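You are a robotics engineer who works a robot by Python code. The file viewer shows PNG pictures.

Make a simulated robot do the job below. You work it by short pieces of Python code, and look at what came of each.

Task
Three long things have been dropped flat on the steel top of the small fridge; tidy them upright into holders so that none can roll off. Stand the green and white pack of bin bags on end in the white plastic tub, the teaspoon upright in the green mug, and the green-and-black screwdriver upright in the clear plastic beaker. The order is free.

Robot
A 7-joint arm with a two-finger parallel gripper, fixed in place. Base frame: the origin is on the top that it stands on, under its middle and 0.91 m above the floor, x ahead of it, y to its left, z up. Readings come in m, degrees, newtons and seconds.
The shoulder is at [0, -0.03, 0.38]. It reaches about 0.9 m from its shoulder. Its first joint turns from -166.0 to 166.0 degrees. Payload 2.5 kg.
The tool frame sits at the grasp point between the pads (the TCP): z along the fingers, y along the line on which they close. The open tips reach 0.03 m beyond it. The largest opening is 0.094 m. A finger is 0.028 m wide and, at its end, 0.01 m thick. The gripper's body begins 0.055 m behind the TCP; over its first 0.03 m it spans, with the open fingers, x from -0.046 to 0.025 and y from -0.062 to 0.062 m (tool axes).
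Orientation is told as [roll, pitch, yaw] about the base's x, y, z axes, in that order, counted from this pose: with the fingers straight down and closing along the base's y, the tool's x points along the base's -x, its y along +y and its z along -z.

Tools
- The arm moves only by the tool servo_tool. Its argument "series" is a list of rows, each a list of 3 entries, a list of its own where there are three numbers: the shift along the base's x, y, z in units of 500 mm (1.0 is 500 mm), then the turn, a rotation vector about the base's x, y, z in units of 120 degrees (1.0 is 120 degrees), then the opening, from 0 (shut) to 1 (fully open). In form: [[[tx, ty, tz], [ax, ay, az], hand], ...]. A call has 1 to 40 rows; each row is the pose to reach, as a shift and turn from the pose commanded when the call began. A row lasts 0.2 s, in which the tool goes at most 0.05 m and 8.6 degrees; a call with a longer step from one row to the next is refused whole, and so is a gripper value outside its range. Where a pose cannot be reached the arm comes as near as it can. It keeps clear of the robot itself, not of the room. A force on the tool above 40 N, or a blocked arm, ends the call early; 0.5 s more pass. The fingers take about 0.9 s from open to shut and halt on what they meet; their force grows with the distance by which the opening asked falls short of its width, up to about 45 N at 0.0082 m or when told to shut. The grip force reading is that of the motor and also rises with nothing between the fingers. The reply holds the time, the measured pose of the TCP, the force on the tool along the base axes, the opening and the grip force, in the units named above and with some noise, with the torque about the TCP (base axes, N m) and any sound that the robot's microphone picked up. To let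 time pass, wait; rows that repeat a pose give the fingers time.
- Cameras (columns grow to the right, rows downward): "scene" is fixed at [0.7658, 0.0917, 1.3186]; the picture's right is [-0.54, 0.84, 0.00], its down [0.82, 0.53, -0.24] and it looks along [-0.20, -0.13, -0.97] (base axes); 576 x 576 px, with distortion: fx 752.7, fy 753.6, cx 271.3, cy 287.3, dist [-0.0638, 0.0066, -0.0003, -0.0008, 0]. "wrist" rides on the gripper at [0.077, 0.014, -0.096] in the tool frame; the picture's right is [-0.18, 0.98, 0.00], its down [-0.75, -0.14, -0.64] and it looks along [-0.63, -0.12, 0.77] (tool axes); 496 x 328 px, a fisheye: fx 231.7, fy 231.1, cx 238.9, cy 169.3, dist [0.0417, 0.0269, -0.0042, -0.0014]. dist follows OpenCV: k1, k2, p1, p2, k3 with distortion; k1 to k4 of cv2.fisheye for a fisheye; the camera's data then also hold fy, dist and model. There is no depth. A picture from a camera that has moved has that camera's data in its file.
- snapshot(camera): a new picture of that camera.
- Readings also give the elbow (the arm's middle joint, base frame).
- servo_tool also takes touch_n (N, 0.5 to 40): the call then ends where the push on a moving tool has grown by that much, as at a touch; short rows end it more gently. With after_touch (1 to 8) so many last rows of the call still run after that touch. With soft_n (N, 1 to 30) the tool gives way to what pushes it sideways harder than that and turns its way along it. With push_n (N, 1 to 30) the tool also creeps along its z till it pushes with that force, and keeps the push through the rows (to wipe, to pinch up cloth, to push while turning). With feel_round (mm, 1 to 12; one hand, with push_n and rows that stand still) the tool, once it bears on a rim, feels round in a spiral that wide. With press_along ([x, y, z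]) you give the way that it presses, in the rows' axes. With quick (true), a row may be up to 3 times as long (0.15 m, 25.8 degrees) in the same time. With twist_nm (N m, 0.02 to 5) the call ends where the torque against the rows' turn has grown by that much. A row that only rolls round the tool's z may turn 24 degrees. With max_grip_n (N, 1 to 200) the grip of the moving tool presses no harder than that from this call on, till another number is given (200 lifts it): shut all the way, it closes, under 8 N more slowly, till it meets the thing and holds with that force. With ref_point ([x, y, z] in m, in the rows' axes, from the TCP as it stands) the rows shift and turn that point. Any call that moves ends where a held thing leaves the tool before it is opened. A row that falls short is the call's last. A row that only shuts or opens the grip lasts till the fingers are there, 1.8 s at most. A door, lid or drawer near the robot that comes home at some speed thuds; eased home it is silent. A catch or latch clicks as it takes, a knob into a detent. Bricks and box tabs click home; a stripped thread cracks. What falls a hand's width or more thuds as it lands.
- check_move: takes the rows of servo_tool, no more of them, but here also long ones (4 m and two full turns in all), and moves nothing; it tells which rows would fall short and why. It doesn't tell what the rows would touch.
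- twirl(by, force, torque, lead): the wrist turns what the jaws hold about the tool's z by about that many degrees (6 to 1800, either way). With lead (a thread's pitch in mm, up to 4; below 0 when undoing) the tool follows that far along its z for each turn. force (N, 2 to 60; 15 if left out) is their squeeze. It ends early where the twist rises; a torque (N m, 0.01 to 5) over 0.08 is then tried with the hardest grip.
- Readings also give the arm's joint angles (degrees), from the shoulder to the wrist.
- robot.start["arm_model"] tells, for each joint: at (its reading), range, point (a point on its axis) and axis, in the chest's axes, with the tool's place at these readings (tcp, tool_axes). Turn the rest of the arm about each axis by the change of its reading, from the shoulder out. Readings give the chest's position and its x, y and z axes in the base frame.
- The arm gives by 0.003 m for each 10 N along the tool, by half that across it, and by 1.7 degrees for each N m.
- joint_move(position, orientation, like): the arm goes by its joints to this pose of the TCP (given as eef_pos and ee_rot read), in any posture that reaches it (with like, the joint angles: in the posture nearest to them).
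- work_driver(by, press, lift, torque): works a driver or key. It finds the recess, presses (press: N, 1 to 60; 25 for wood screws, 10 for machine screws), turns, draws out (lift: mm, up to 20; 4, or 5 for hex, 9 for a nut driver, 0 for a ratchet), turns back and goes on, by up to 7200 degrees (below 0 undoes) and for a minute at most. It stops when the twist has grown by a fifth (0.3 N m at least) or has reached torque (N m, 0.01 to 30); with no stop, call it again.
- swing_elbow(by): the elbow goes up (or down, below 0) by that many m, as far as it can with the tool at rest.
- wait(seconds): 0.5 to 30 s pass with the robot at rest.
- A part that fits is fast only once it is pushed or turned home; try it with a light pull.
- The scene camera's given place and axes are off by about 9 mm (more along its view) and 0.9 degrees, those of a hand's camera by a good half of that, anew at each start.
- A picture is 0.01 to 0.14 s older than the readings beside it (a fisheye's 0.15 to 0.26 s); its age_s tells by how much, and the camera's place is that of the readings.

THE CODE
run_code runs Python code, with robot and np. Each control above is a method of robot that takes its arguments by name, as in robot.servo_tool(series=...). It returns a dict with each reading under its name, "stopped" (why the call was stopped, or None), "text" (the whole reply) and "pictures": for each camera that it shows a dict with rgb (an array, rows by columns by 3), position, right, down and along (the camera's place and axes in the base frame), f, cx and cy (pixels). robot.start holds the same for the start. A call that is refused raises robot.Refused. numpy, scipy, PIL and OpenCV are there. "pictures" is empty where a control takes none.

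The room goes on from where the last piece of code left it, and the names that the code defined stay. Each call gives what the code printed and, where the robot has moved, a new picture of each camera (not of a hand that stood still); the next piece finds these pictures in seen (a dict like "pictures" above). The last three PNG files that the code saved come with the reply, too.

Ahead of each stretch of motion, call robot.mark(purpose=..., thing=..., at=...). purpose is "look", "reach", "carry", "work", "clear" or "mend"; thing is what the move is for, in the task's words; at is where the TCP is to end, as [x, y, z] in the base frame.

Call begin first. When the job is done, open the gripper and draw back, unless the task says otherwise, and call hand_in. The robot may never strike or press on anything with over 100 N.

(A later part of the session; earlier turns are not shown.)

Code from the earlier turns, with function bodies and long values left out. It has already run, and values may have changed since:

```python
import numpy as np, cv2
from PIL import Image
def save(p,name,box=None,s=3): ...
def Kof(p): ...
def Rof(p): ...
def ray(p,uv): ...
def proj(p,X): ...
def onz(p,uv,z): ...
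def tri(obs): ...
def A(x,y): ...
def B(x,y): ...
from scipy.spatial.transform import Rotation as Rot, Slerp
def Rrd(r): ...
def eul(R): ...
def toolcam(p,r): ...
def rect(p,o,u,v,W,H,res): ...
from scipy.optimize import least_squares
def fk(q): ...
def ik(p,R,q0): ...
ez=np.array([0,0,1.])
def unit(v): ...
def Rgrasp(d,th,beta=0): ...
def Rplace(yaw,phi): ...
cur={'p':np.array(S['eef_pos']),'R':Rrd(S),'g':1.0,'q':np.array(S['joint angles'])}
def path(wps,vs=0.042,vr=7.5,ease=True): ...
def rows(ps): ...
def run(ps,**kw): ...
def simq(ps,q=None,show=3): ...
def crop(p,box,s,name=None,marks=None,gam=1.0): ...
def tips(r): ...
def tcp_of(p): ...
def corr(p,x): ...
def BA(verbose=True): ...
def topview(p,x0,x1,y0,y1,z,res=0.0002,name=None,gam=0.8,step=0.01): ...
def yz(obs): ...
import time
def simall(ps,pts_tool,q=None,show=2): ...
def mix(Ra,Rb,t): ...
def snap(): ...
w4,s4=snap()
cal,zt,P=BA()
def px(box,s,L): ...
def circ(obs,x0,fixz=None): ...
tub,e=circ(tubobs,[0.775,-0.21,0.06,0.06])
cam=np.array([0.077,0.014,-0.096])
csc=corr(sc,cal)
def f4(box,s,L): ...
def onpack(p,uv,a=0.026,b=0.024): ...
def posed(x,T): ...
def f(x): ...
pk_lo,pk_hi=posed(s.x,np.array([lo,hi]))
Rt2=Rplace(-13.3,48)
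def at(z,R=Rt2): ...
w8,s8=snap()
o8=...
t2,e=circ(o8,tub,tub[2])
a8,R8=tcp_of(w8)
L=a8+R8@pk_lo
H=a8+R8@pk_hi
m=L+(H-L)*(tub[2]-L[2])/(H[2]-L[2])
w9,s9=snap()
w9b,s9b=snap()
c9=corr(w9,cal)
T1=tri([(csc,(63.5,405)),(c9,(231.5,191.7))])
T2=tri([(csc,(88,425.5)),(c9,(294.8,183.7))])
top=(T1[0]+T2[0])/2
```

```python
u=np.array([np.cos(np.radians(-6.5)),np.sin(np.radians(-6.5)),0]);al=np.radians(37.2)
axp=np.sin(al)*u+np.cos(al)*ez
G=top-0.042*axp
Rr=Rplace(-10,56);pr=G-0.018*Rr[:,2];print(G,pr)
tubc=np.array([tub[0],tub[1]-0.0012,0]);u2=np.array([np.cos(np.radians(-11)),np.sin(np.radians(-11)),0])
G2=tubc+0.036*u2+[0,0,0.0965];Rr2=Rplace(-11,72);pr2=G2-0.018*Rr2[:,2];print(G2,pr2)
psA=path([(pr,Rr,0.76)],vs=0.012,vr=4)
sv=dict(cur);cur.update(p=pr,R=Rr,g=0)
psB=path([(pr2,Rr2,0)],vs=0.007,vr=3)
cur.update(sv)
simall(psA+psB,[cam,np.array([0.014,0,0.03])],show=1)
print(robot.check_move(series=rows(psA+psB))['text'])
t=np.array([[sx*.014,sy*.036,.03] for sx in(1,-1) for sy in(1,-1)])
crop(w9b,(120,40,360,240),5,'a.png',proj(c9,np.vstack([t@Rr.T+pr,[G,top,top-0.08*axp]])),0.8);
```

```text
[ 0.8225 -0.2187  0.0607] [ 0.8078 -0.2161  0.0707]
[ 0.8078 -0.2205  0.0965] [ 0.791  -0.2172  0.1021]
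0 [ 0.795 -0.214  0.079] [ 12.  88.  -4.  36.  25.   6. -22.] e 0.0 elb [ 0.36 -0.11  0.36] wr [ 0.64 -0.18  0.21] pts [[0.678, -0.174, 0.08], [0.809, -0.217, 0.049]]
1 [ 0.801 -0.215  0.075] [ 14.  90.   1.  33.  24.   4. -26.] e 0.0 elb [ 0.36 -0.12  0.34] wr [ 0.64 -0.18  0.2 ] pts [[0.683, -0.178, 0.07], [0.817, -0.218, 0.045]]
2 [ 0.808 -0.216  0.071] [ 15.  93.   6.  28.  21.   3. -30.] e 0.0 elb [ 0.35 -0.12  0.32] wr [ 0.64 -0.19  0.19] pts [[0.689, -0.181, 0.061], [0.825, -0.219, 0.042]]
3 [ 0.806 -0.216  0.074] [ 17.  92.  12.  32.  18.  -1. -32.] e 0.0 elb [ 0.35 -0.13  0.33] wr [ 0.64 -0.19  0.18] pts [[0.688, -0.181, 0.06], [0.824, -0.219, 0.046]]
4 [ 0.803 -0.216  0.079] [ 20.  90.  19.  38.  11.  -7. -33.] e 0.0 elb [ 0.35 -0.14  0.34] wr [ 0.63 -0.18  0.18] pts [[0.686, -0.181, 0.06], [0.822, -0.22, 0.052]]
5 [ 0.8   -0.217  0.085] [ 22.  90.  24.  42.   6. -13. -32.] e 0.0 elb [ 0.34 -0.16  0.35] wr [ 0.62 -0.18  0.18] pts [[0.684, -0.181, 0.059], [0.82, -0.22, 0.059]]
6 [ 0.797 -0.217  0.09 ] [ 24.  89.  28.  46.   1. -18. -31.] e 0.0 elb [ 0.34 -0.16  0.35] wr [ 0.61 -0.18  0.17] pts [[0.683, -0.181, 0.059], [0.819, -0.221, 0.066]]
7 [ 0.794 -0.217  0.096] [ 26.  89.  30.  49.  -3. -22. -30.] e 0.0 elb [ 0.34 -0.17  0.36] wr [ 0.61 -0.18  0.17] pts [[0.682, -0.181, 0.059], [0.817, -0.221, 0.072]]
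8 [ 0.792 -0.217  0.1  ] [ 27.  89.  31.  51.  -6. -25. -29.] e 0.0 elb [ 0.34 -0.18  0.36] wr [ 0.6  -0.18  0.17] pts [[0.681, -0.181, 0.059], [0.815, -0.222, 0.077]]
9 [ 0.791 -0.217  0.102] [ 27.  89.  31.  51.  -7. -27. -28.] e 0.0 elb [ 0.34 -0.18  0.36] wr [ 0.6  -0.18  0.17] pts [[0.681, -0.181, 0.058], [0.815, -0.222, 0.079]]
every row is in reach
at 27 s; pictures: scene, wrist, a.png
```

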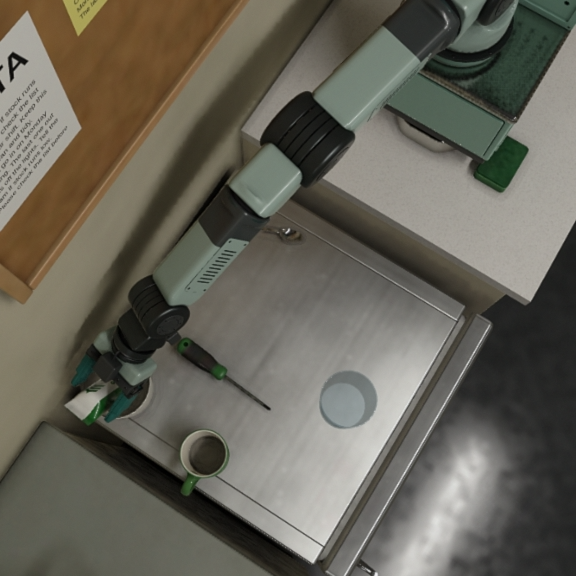

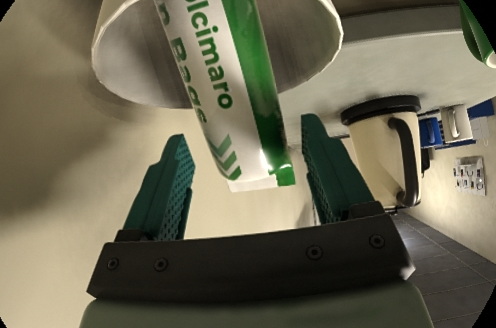

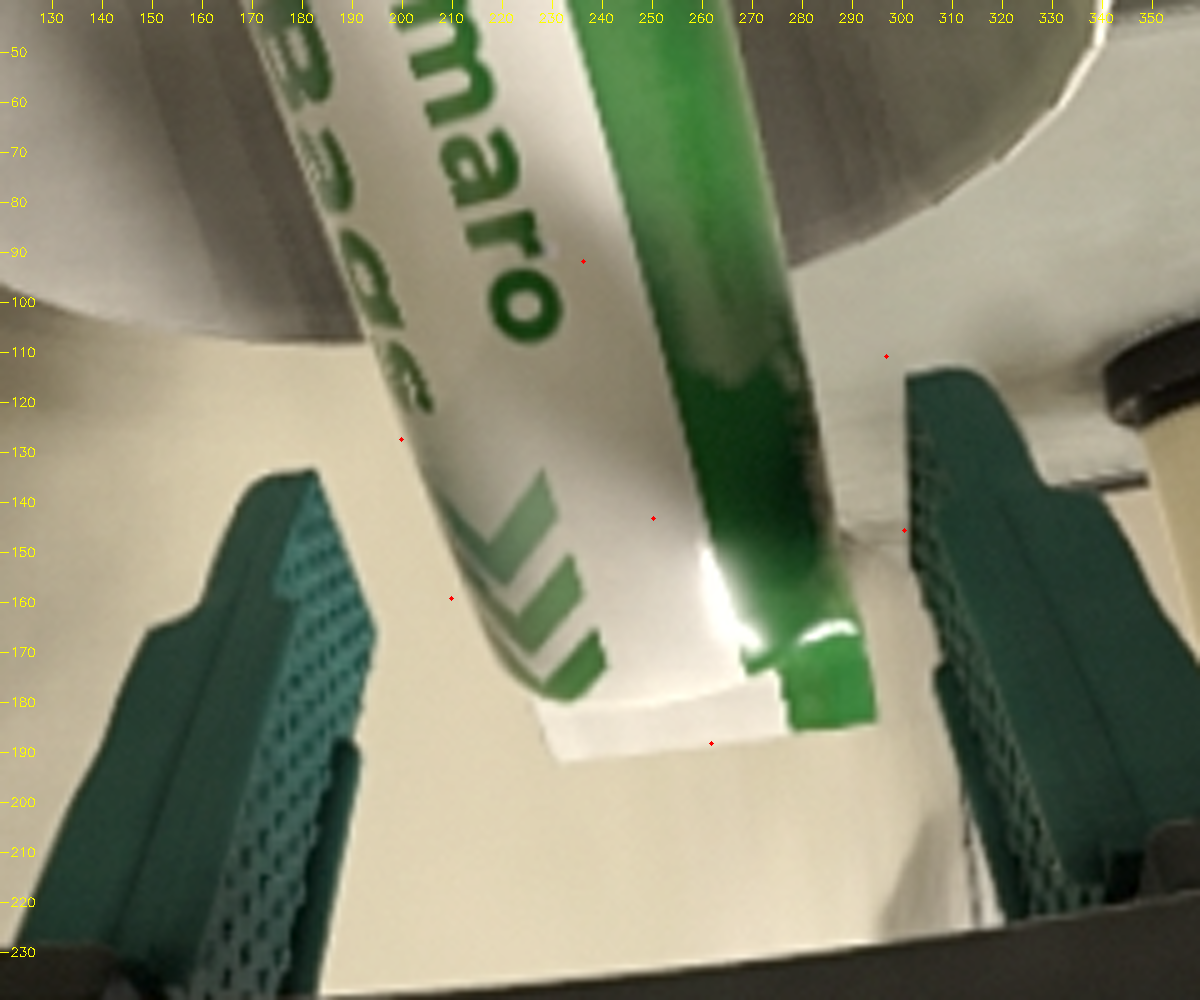

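```python
pr=pr+[0,-0.001,0]
robot.mark(purpose='mend',thing='green and white pack of bin bags',at=pr.round(3).tolist())
r13=run(path([(pr,Rr,0.76)],vs=0.012,vr=4))
r14=run([(pr,Rr,0.0)],max_grip_n=8)
w10,s10=snap()
crop(w10,(60,0,440,240),4,'a.png',None,0.8);crop(s10,(45,320,185,440),10,'b.png',None,0.6);
```

```text
time_s: 27.9
eef_pos: [0.807, -0.2175, 0.0711]
ee_rot: [-0.3, -55.8, -9.9]
contact_force: [0.9, 0.0, 0.3]
torque: [0.01, 0.01, -0.03]
gripper_width: 0.0718
grasp_force: 0.1
joint angles: [15.3, 92.9, 6.1, 29.0, 21.8, 2.9, -30.1]
elbow: [0.3519, -0.1223, 0.3269]
joints allow a turn about the tool's z of: [240.0, -220.0]
chest position: [-0.0003, 0.0014, 0.3804]
chest axes: [[1.0, 0.0, 0.0], [0.0, 1.0, 0.0], [0.0, 0.0, 1.0]]
time_s: 29.7
eef_pos: [0.8071, -0.2177, 0.0708]
ee_rot: [-0.4, -55.8, -9.8]
contact_force: [-0.1, 0.1, -0.3]
mean force: [-0.06, 0.0, 0.15]
torque: [0.05, 0.02, 0.04]
gripper_width: 0.0501
grasp_force: 11.6
joint angles: [15.3, 93.0, 6.2, 28.8, 21.8, 2.9, -30.1]
elbow: [0.3516, -0.1241, 0.3233]
joints allow a turn about the tool's z of: [240.0, -220.0]
chest position: [-0.0003, 0.0014, 0.3804]
chest axes: [[1.0, 0.0, 0.0], [0.0, 1.0, 0.0], [0.0, 0.0, 1.0]]
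at 30 s; pictures: scene, wrist, a.png, b.png
```

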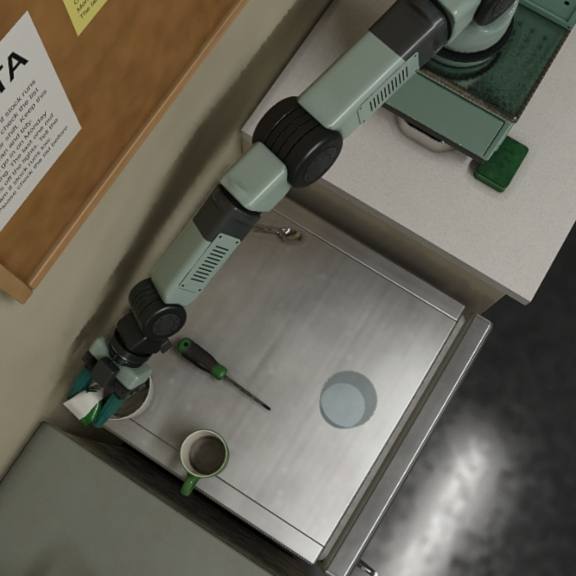

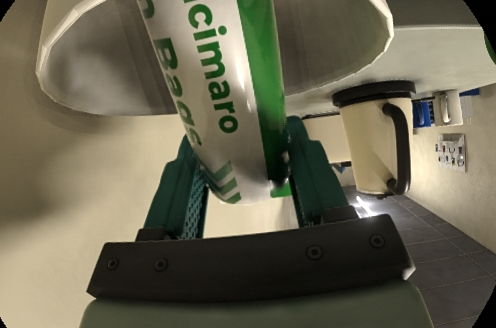

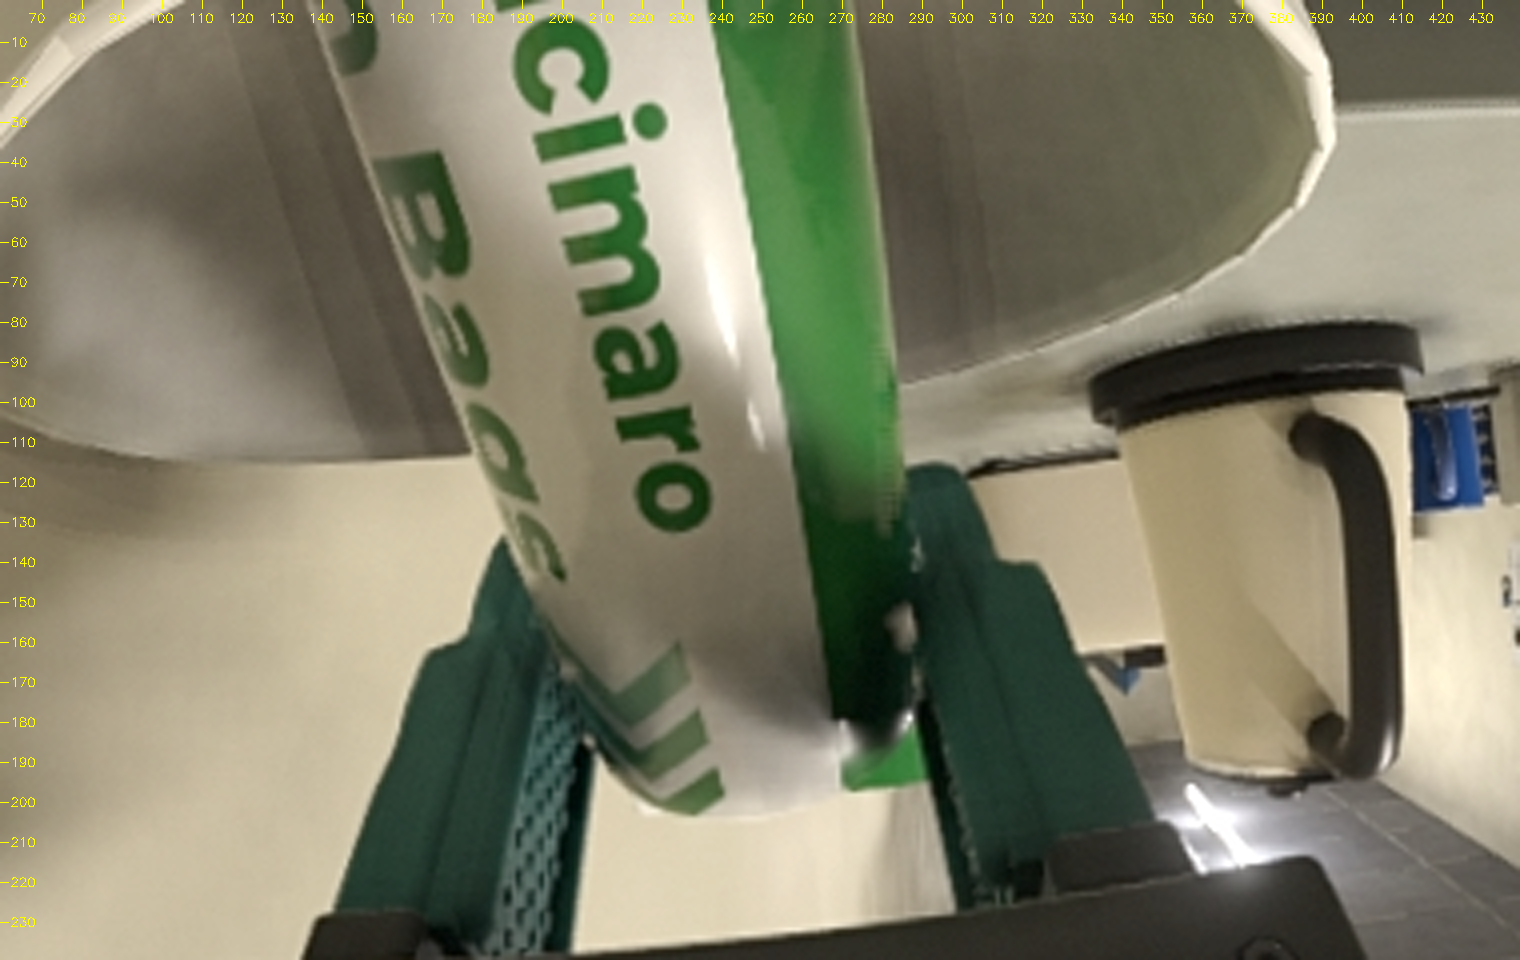

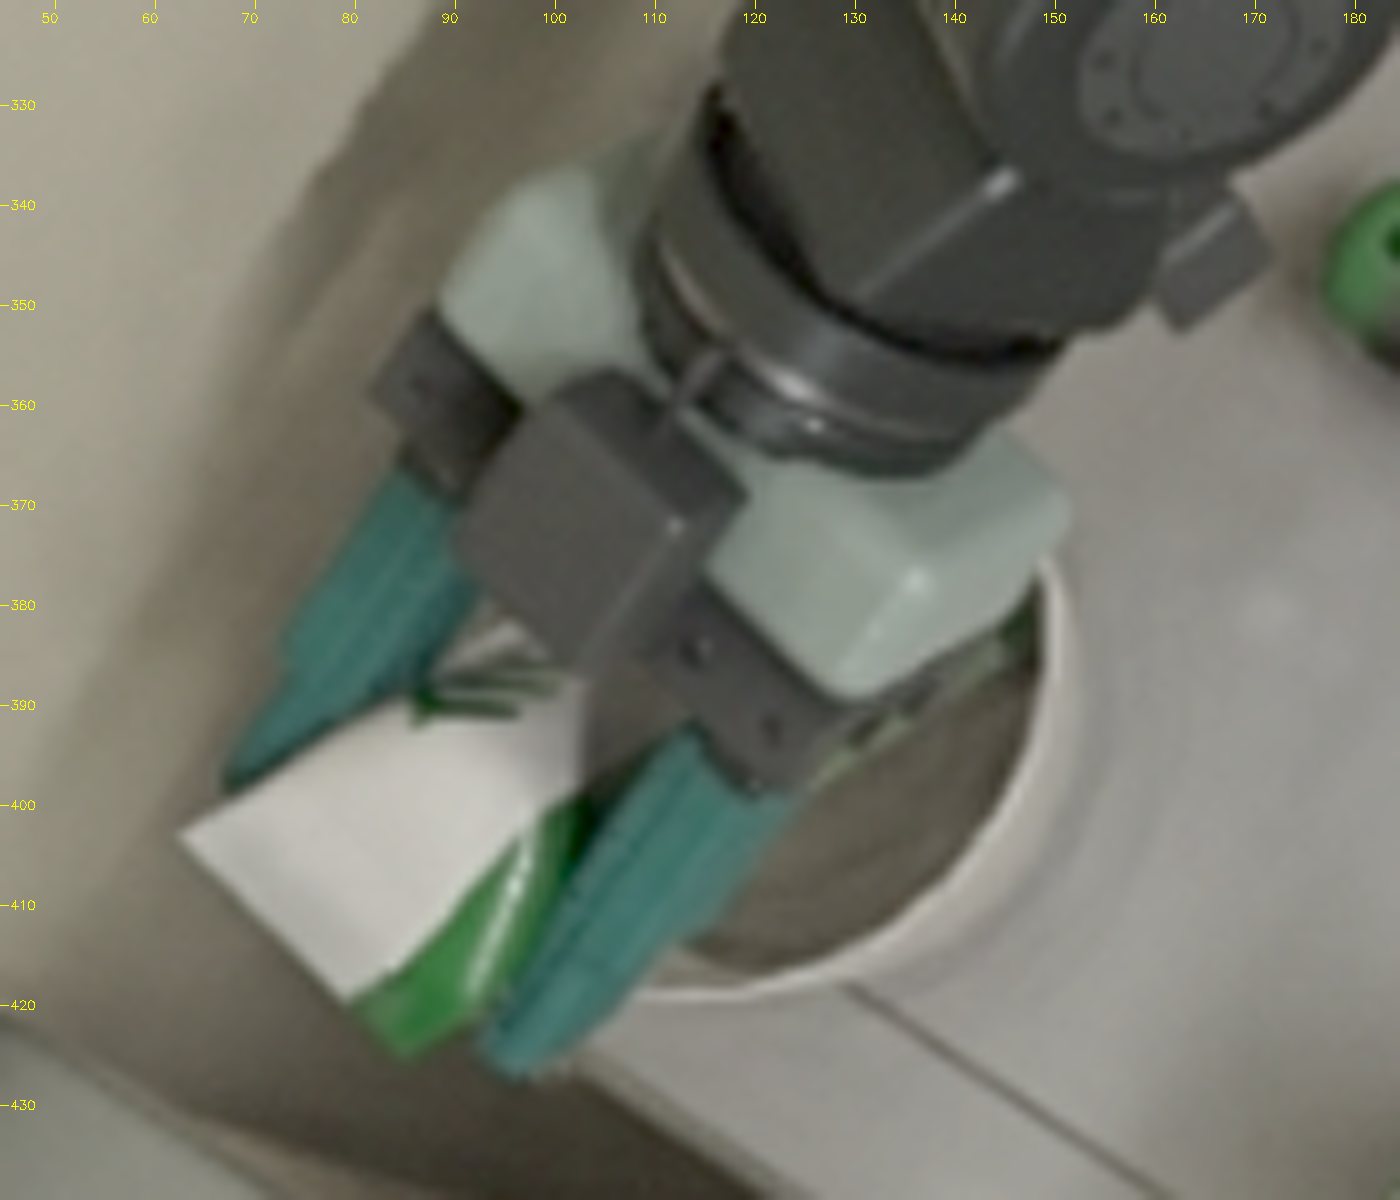

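```python
robot.mark(purpose='mend',thing='green and white pack of bin bags',at=pr2.round(3).tolist())
r15=run(path([(pr2,Rr2,0)],vs=0.007,vr=3))
w11,s11=snap()
crop(w11,(20,0,460,240),3,'a.png',None,0.8);crop(s11,(45,320,185,440),10,'b.png',None,0.6);
```

```text
time_s: 31.6
eef_pos: [0.7905, -0.2165, 0.1019]
ee_rot: [0.1, -71.7, -10.9]
contact_force: [0.3, -0.3, -1.7]
torque: [-0.02, -0.03, -0.02]
gripper_width: 0.0498
grasp_force: 9.4
joint angles: [29.5, 90.2, 37.8, 51.5, -6.7, -26.0, -35.5]
elbow: [0.3302, -0.1893, 0.3497]
joints allow a turn about the tool's z of: [290.0, -280.0]
chest position: [-0.0003, 0.0014, 0.3804]
chest axes: [[1.0, 0.0, -0.0001], [0.0, 1.0, 0.0], [0.0001, 0.0, 1.0]]
at 32 s; pictures: scene, wrist, a.png, b.png
```

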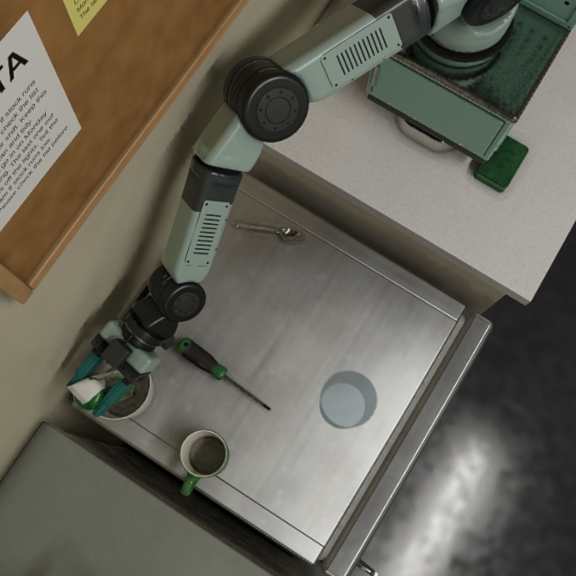

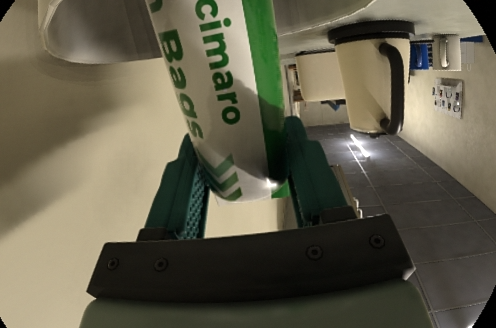

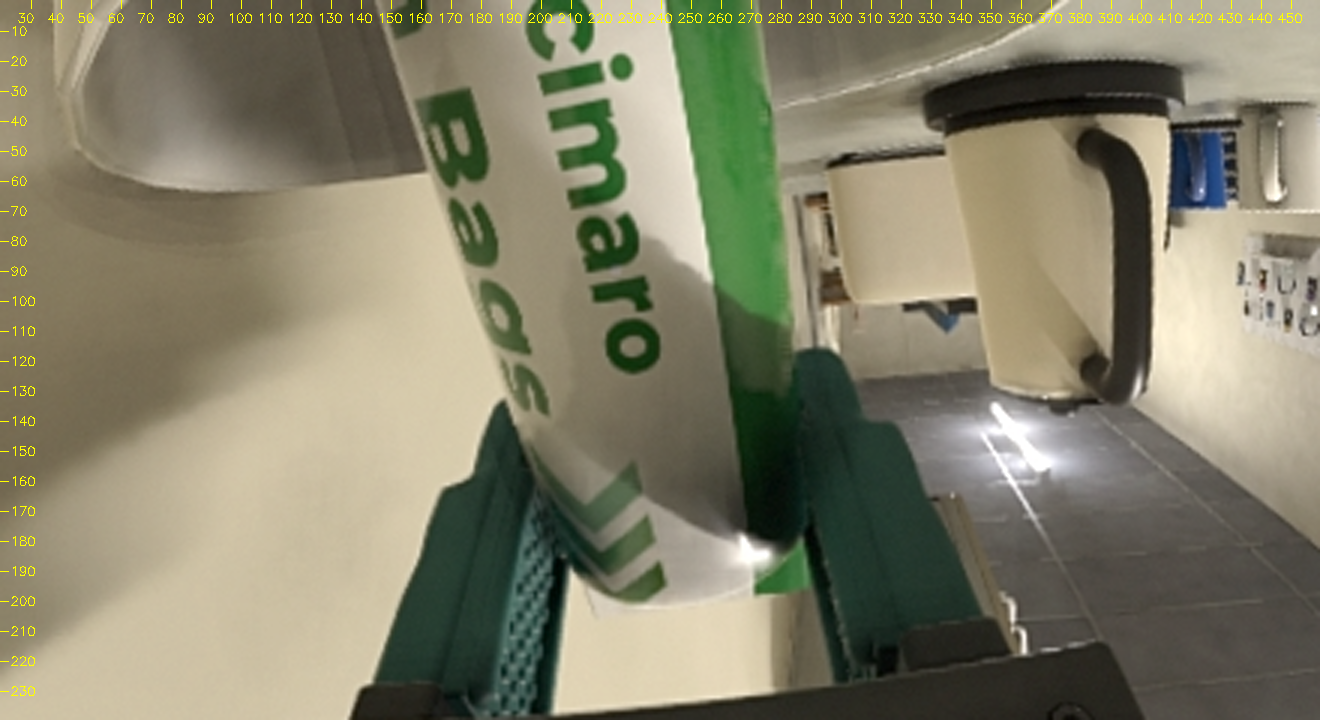

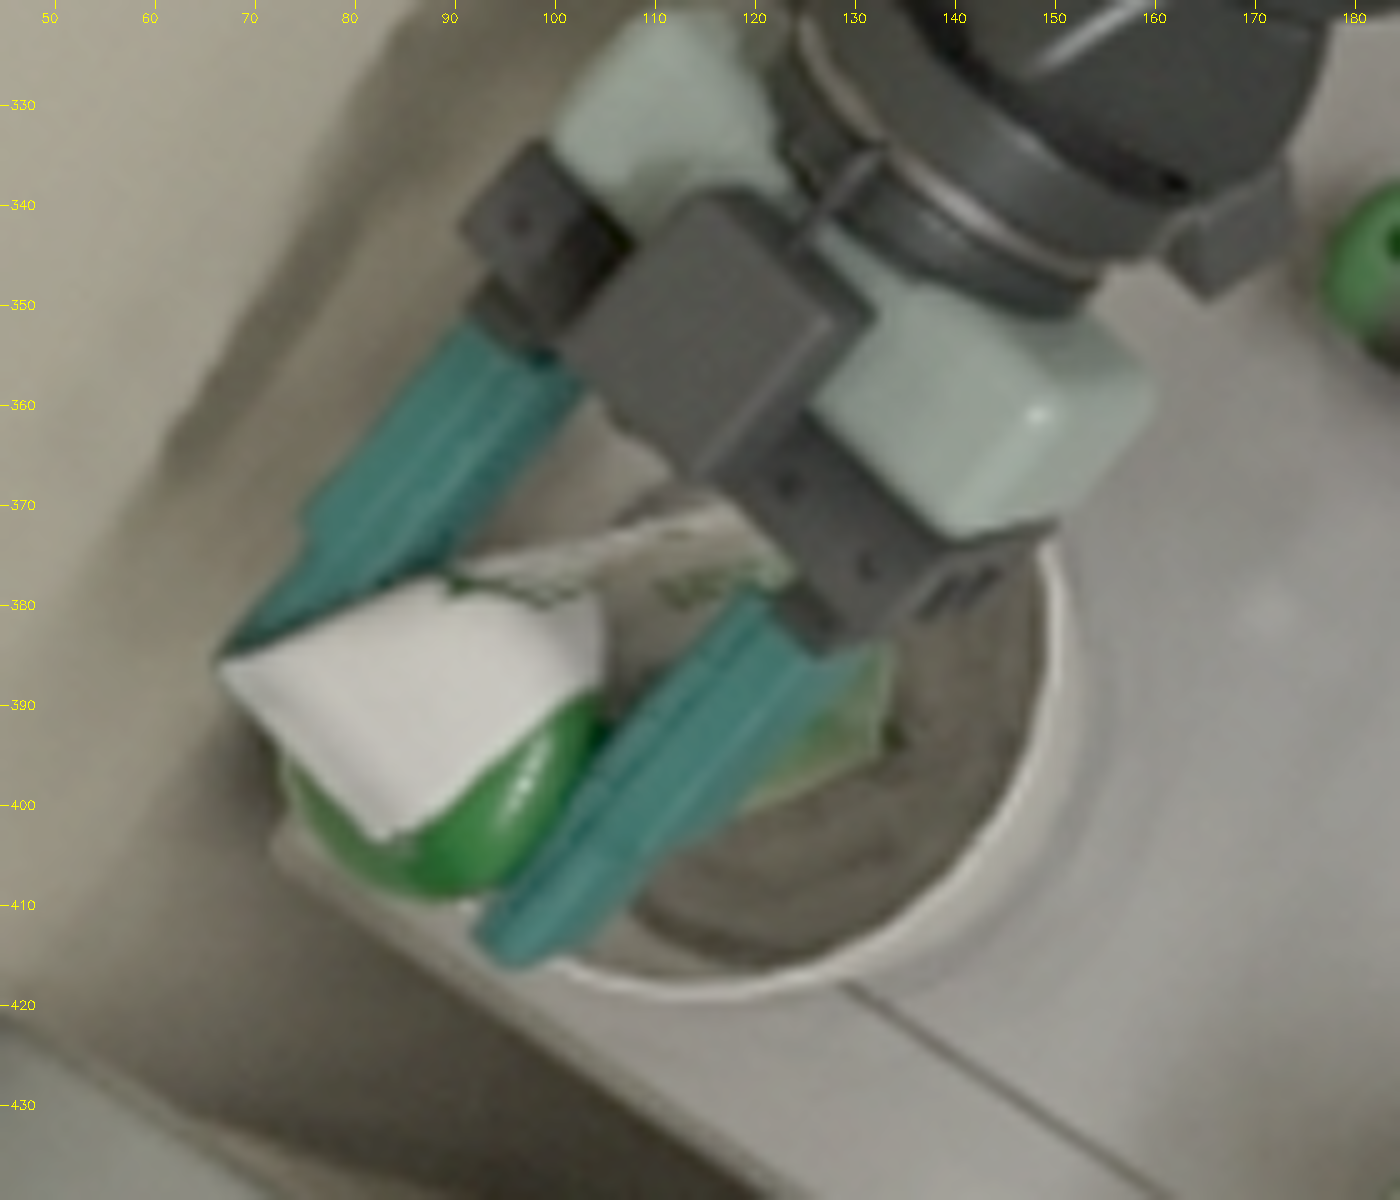

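```python
def packpose(w,obs_s,obs_w,x0):
    "corners: 0 top -y, 1 top +y, 2 foot -y, 3 foot +y"
    cw=corr(w,cal)
    def cs(x):
        R=Rot.from_rotvec(x[3:]).as_matrix()
        return x[:3]+np.array([[0,-.026,0],[0,.026,0],[0,-.026,-.19],[0,.026,-.19]])@R.T
    def f(x):
        c=cs(x);return np.concatenate([proj(csc,c[i])[0]-uv for i,uv in obs_s]+[proj(cw,c[i])[0]-uv for i,uv in obs_w])
    s=least_squares(f,x0,x_scale=0.01);c=cs(s.x);t=c[:2].mean(0);b=c[2:].mean(0)
    print('top',t,'foot',b,'lean',np.degrees(np.arccos(unit(t-b)[2])),'dir',np.degrees(np.arctan2(t[1]-b[1],t[0]-b[0])),'fin',unit(c[1]-c[0]),s.fun.round(1))
    m=b+(t-b)*(tub[2]-b[2])/(t[2]-b[2]);print('foot rel',b[:2]-tubc[:2],'axis at rim rel',m[:2]-tubc[:2],np.linalg.norm(m[:2]-tubc[:2]))
    return t,b
t_,b_=packpose(w11,[(0,(66,385.7)),(1,(89,408)),(3,(132.5,395.3))],[(0,(218,204.5)),(1,(289,196))],[0.82,-0.22,0.135,0,0.25,-0.19])
crop(s11,(55,360,155,425),14,'a.png',None,0.7);
```

```text
top [ 0.8206 -0.2239  0.1379] foot [ 0.7684 -0.2181 -0.0447] lean 16.030671426866704 dir -6.314183132554508 fin [ 0.1596  0.9871 -0.0144] [ 0.1  0.4  0.8  0.6  0.   0.  -0.1  0.2 -0.5  0.1]
foot rel [-0.004  -0.0046] axis at rim rel [ 0.0178 -0.007 ] 0.019095320165651634
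at 32 s; pictures: a.png
```

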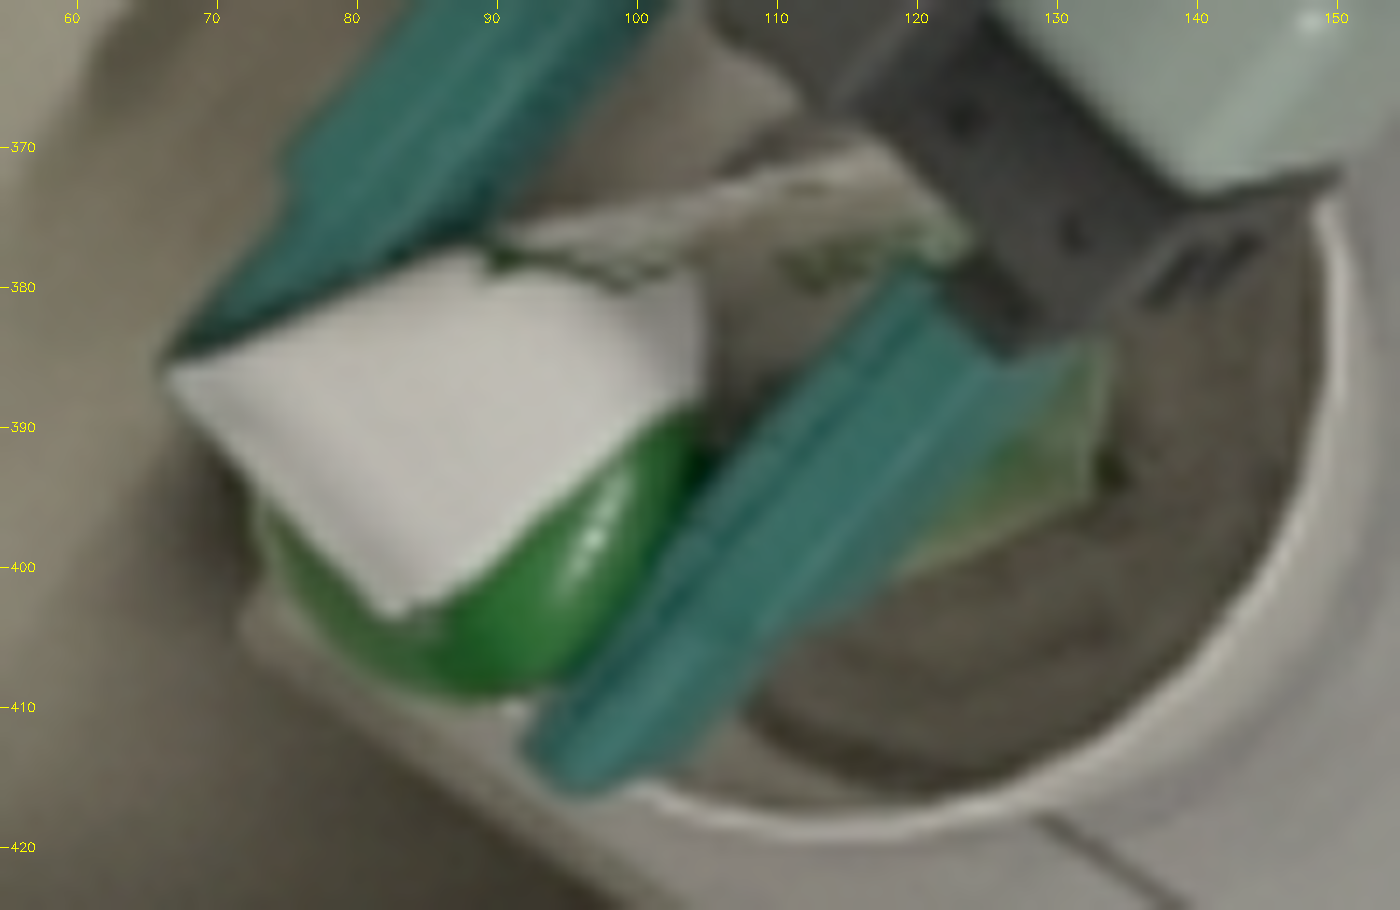

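```python
a11,R11=tcp_of(w11);a11=(a11+np.array(r15['eef_pos'])+cur['p'])/3
lo_t=Rr2.T@(b_-cur['p']);hi_t=Rr2.T@(t_-cur['p'])
Rr3=Rplace(-11,80.5);ax3=Rr3@unit(hi_t-lo_t);print('axis',ax3,np.degrees(np.arccos(ax3[2])))
fin=Rr3@Rr2.T@np.array([0.1596,0.9871,-0.0144]);u3=unit([fin[1],-fin[0],0]);print(u3)
def at3(z,r=0.0225): return tubc+r*u3+[0,0,z]-Rr3@lo_t
print(at3(-0.05),'cam rel',at3(-0.0575)+Rr3@cam-tubc,'now',cur['p']+Rr2@cam-tubc)
for z in(0.045,0.06,0.075): print(z,onz(csc,[(160.5,344),(165,349.5),(174,343.5)],z)-tubc)
q=cur['q'];simall([(at3(-0.05),Rr3,0)],[lo_t],q)
pts=fk(q)[2];sh,el,wr=pts[1],pts[3],pts[5];a=unit(wr-sh)
for ang in(0,-20,-30,-40,-50): print(ang,sh+Rot.from_rotvec(a*np.radians(ang)).apply(el-sh))
```

```text
axis [ 0.1321 -0.0027  0.9912] 7.590082346571367
[ 0.9868 -0.1621  0.    ]
[ 0.7957 -0.2121  0.0984] cam rel [-0.0795  0.0357  0.0308] now [-0.0918  0.0321  0.0585]
0.045 [[-0.0974  0.0303  0.045 ]
 [-0.0937  0.0421  0.045 ]
 [-0.1105  0.0492  0.045 ]]
0.06 [[-0.0963  0.0336  0.06  ]
 [-0.0926  0.0453  0.06  ]
 [-0.1092  0.0523  0.06  ]]
0.075 [[-0.0952  0.0369  0.075 ]
 [-0.0916  0.0484  0.075 ]
 [-0.1079  0.0554  0.075 ]]
0 [ 0.796 -0.212  0.098] [ 29.  95.  40.  47. -19. -34. -28.] e 0.0 elb [ 0.33 -0.18  0.32] wr [ 0.6  -0.17  0.13] pts [[0.795, -0.217, -0.05]]
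0 [ 0.3294 -0.1901  0.3492]
-20 [ 0.3443 -0.1581  0.3685]
-30 [ 0.3508 -0.1397  0.3735]
-40 [ 0.3563 -0.1204  0.3753]
-50 [ 0.3607 -0.1008  0.3738]
at 32 s; pictures: none, as the robot has not moved
```

```python
robot.mark(purpose='mend',thing='green and white pack of bin bags',at=at3(-0.0575,0.0238).round(3).tolist())
r16=run(path([(at3(-0.049,0.0238),Rr3,0)],vs=0.007,vr=2.2))
r17=run([(at3(z,0.0238),Rr3,0) for z in np.arange(-0.0505,-0.065,-0.0015)],touch_n=2)
w12,s12=snap()
crop(w12,(20,0,460,240),3,'a.png',None,0.8);crop(s12,(55,345,165,430),13,'b.png',None,0.7);
```

```text
time_s: 33.0
eef_pos: [0.7973, -0.2114, 0.1003]
ee_rot: [0.2, -80.3, -11.0]
contact_force: [0.3, -0.5, -2.2]
torque: [0.02, 0.03, -0.01]
gripper_width: 0.0498
grasp_force: 8.8
joint angles: [29.1, 95.6, 41.5, 47.2, -19.2, -33.2, -29.0]
elbow: [0.3269, -0.1843, 0.3192]
joints allow a turn about the tool's z of: [250.0, -250.0]
chest position: [-0.0003, 0.0014, 0.3804]
chest axes: [[1.0, 0.0, -0.0001], [0.0, 1.0, 0.0], [0.0001, 0.0, 1.0]]
time_s: 34.9
eef_pos: [0.7968, -0.212, 0.0923]
ee_rot: [0.4, -80.2, -11.3]
contact_force: [-0.3, -1.6, 0.1]
torque: [0.04, 0.01, -0.03]
gripper_width: 0.0498
grasp_force: 9.1
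joint angles: [28.6, 96.6, 41.4, 45.6, -20.2, -32.8, -28.1]
elbow: [0.3275, -0.1813, 0.3091]
joints allow a turn about the tool's z of: [250.0, -250.0]
chest position: [-0.0003, 0.0014, 0.3804]
chest axes: [[1.0, 0.0, 0.0], [0.0, 1.0, 0.0], [0.0, 0.0, 1.0]]
stopped in row 7: the force on the tool changed by as much as was asked; the commanded pose now lies on the row's line, as far along as the tool got
at 35 s; pictures: scene, wrist, a.png, b.png
```

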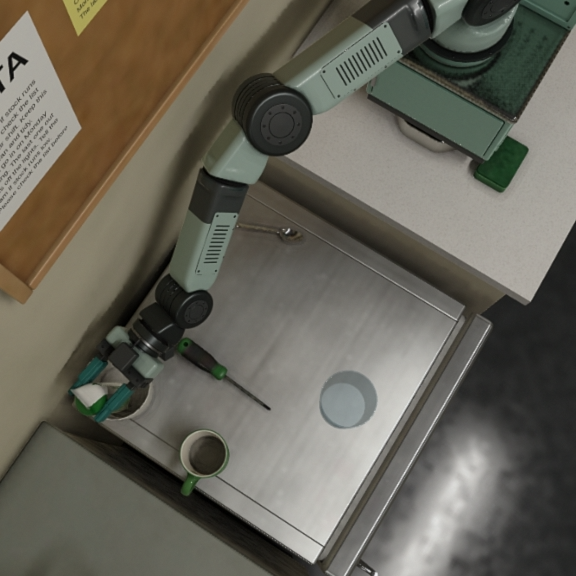

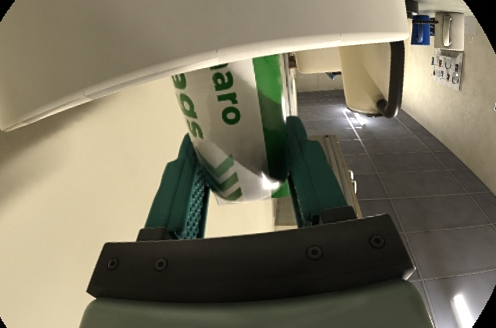

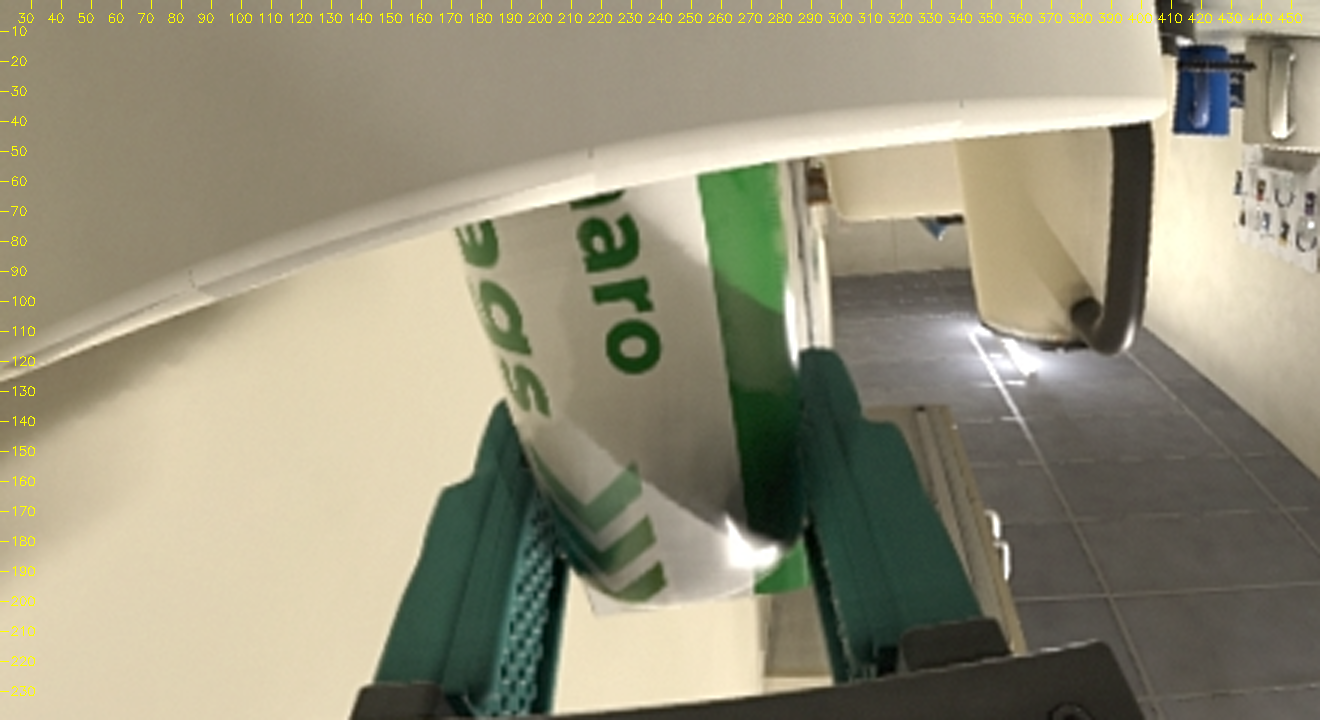

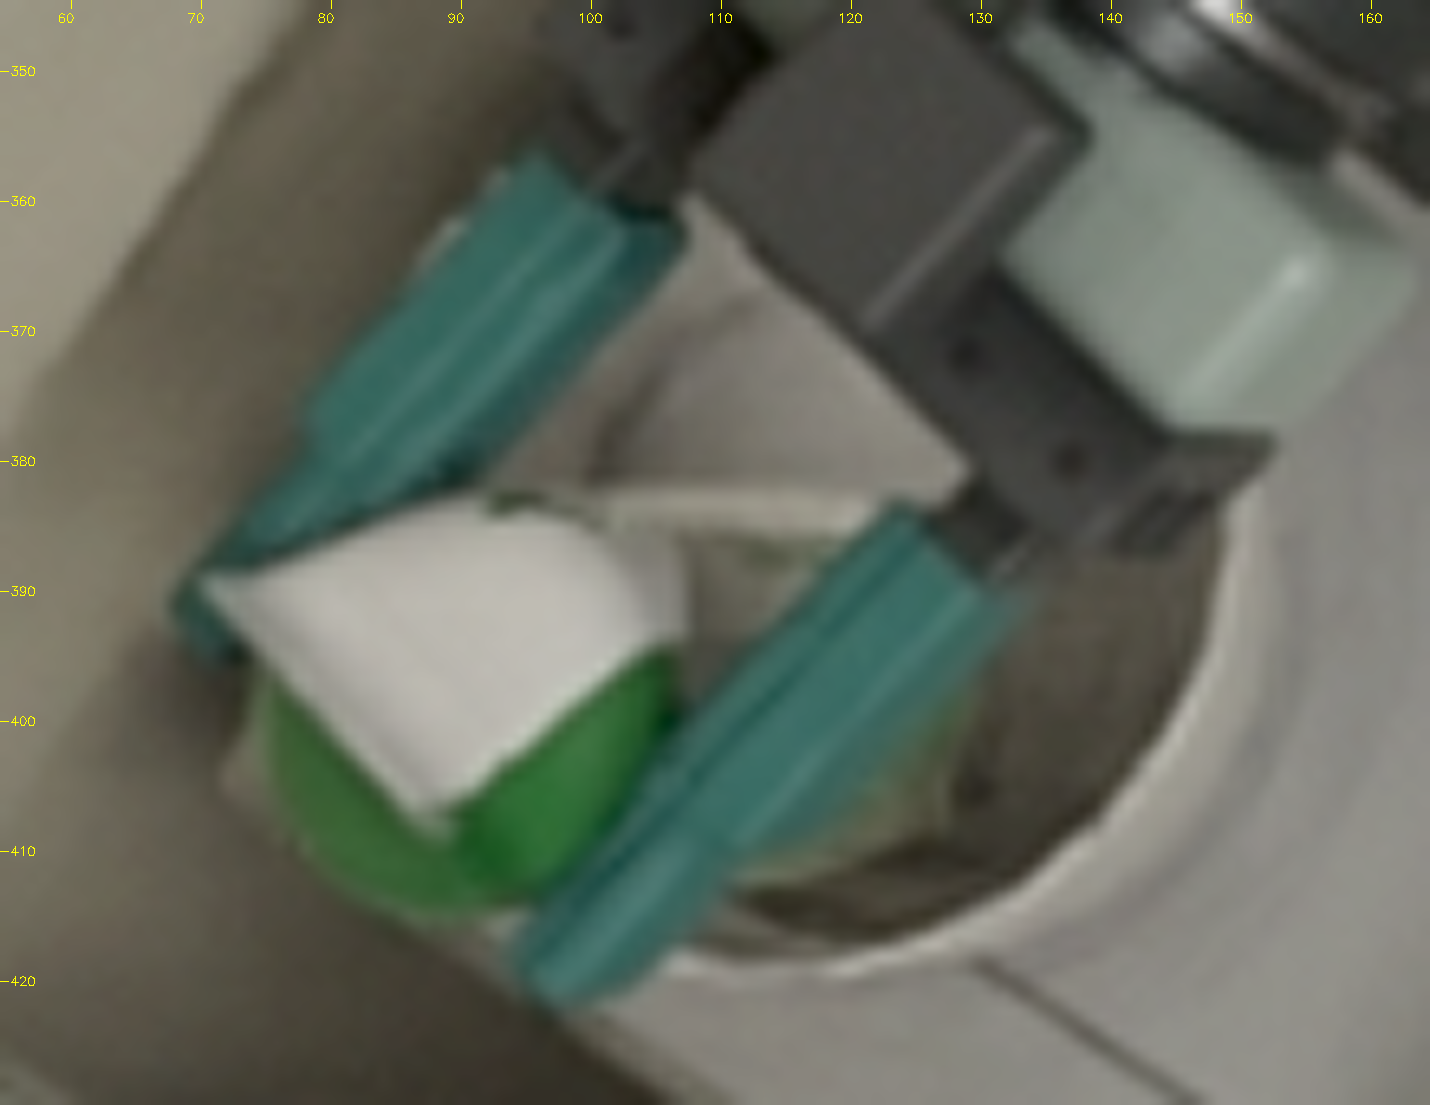

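```python
t_,b_=packpose(w12,[(0,(69.7,389.2)),(1,(92.5,412)),(3,(127.3,408.5))],[(0,(218,204.5)),(1,(289,196))],[0.82,-0.22,0.135,0,0.13,-0.19])
def rimpts(p,c=(115,384),angs=range(5,100,8)):
    from scipy.ndimage import map_coordinates
    g=p['rgb'].astype(float).mean(2);o=[]
    for a in angs:
        r=np.arange(31,38,0.05);v=map_coordinates(g,[c[1]+r*np.sin(np.radians(a)),c[0]+r*np.cos(np.radians(a))],order=3);o.append(r[np.argmax(v)])
    return np.array(o)
for s_ in(s4,s8,s9,s11,s12): print(rimpts(s_).round(2))
```

```text
top [ 0.8217 -0.2178  0.1348] foot [ 0.7925 -0.214  -0.0529] lean 8.90132516296445 dir -7.347399038298193 fin [ 0.178   0.984  -0.0079] [-0.1 -0.4  0.3 -0.3  0.1  0.1  0.7 -0.  -0.6 -0.1]
foot rel [ 0.02   -0.0004] axis at rim rel [ 0.0332 -0.0021] 0.03322380853162797
[34.85 34.9  34.55 34.45 34.45 34.15 34.5  34.4  34.5  34.55 34.5  35.  ]
[35.1  35.05 34.65 34.55 34.55 34.5  34.6  34.6  34.65 34.75 34.95 35.15]
[34.75 34.85 34.35 34.05 34.05 33.85 34.   33.85 34.05 33.9  34.25 37.9 ]
[35.25 35.05 34.85 34.65 34.6  34.65 34.55 34.55 34.7  34.55 34.95 35.  ]
[35.2  34.95 34.85 34.6  34.7  35.2  34.65 34.95 34.95 35.05 35.3  35.7 ]
at 35 s; pictures: none, as the robot has not moved
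```

```python
cur['R']=Rr3;cur['p']=np.array([0.7969,-0.2120,0.0922])
robot.mark(purpose='clear',thing='green and white pack of bin bags',at=[0.72,-0.195,0.125])
r18=run([(cur['p'],Rr3,g) for g in(0.57,0.74)])
time.sleep(0.7);w13,s13=snap()
crop(w13,(20,0,460,240),3,'a.png',None,0.8);crop(s13,(55,345,165,430),13,'b.png',None,0.7);
```

```text
time_s: 35.6
eef_pos: [0.7969, -0.212, 0.0923]
ee_rot: [0.4, -80.2, -11.3]
contact_force: [0.9, -0.7, -0.5]
mean force: [0.09, -0.16, -0.36]
torque: [0.01, -0.02, -0.01]
gripper_width: 0.0698
grasp_force: 0.0
joint angles: [28.6, 96.6, 41.4, 45.6, -20.2, -32.8, -28.1]
elbow: [0.3275, -0.1813, 0.3091]
joints allow a turn about the tool's z of: [250.0, -250.0]
chest position: [-0.0003, 0.0014, 0.3804]
chest axes: [[1.0, 0.0, 0.0], [0.0, 1.0, 0.0], [0.0, 0.0, 1.0]]
at 36 s; pictures: scene, wrist, a.png, b.png
```

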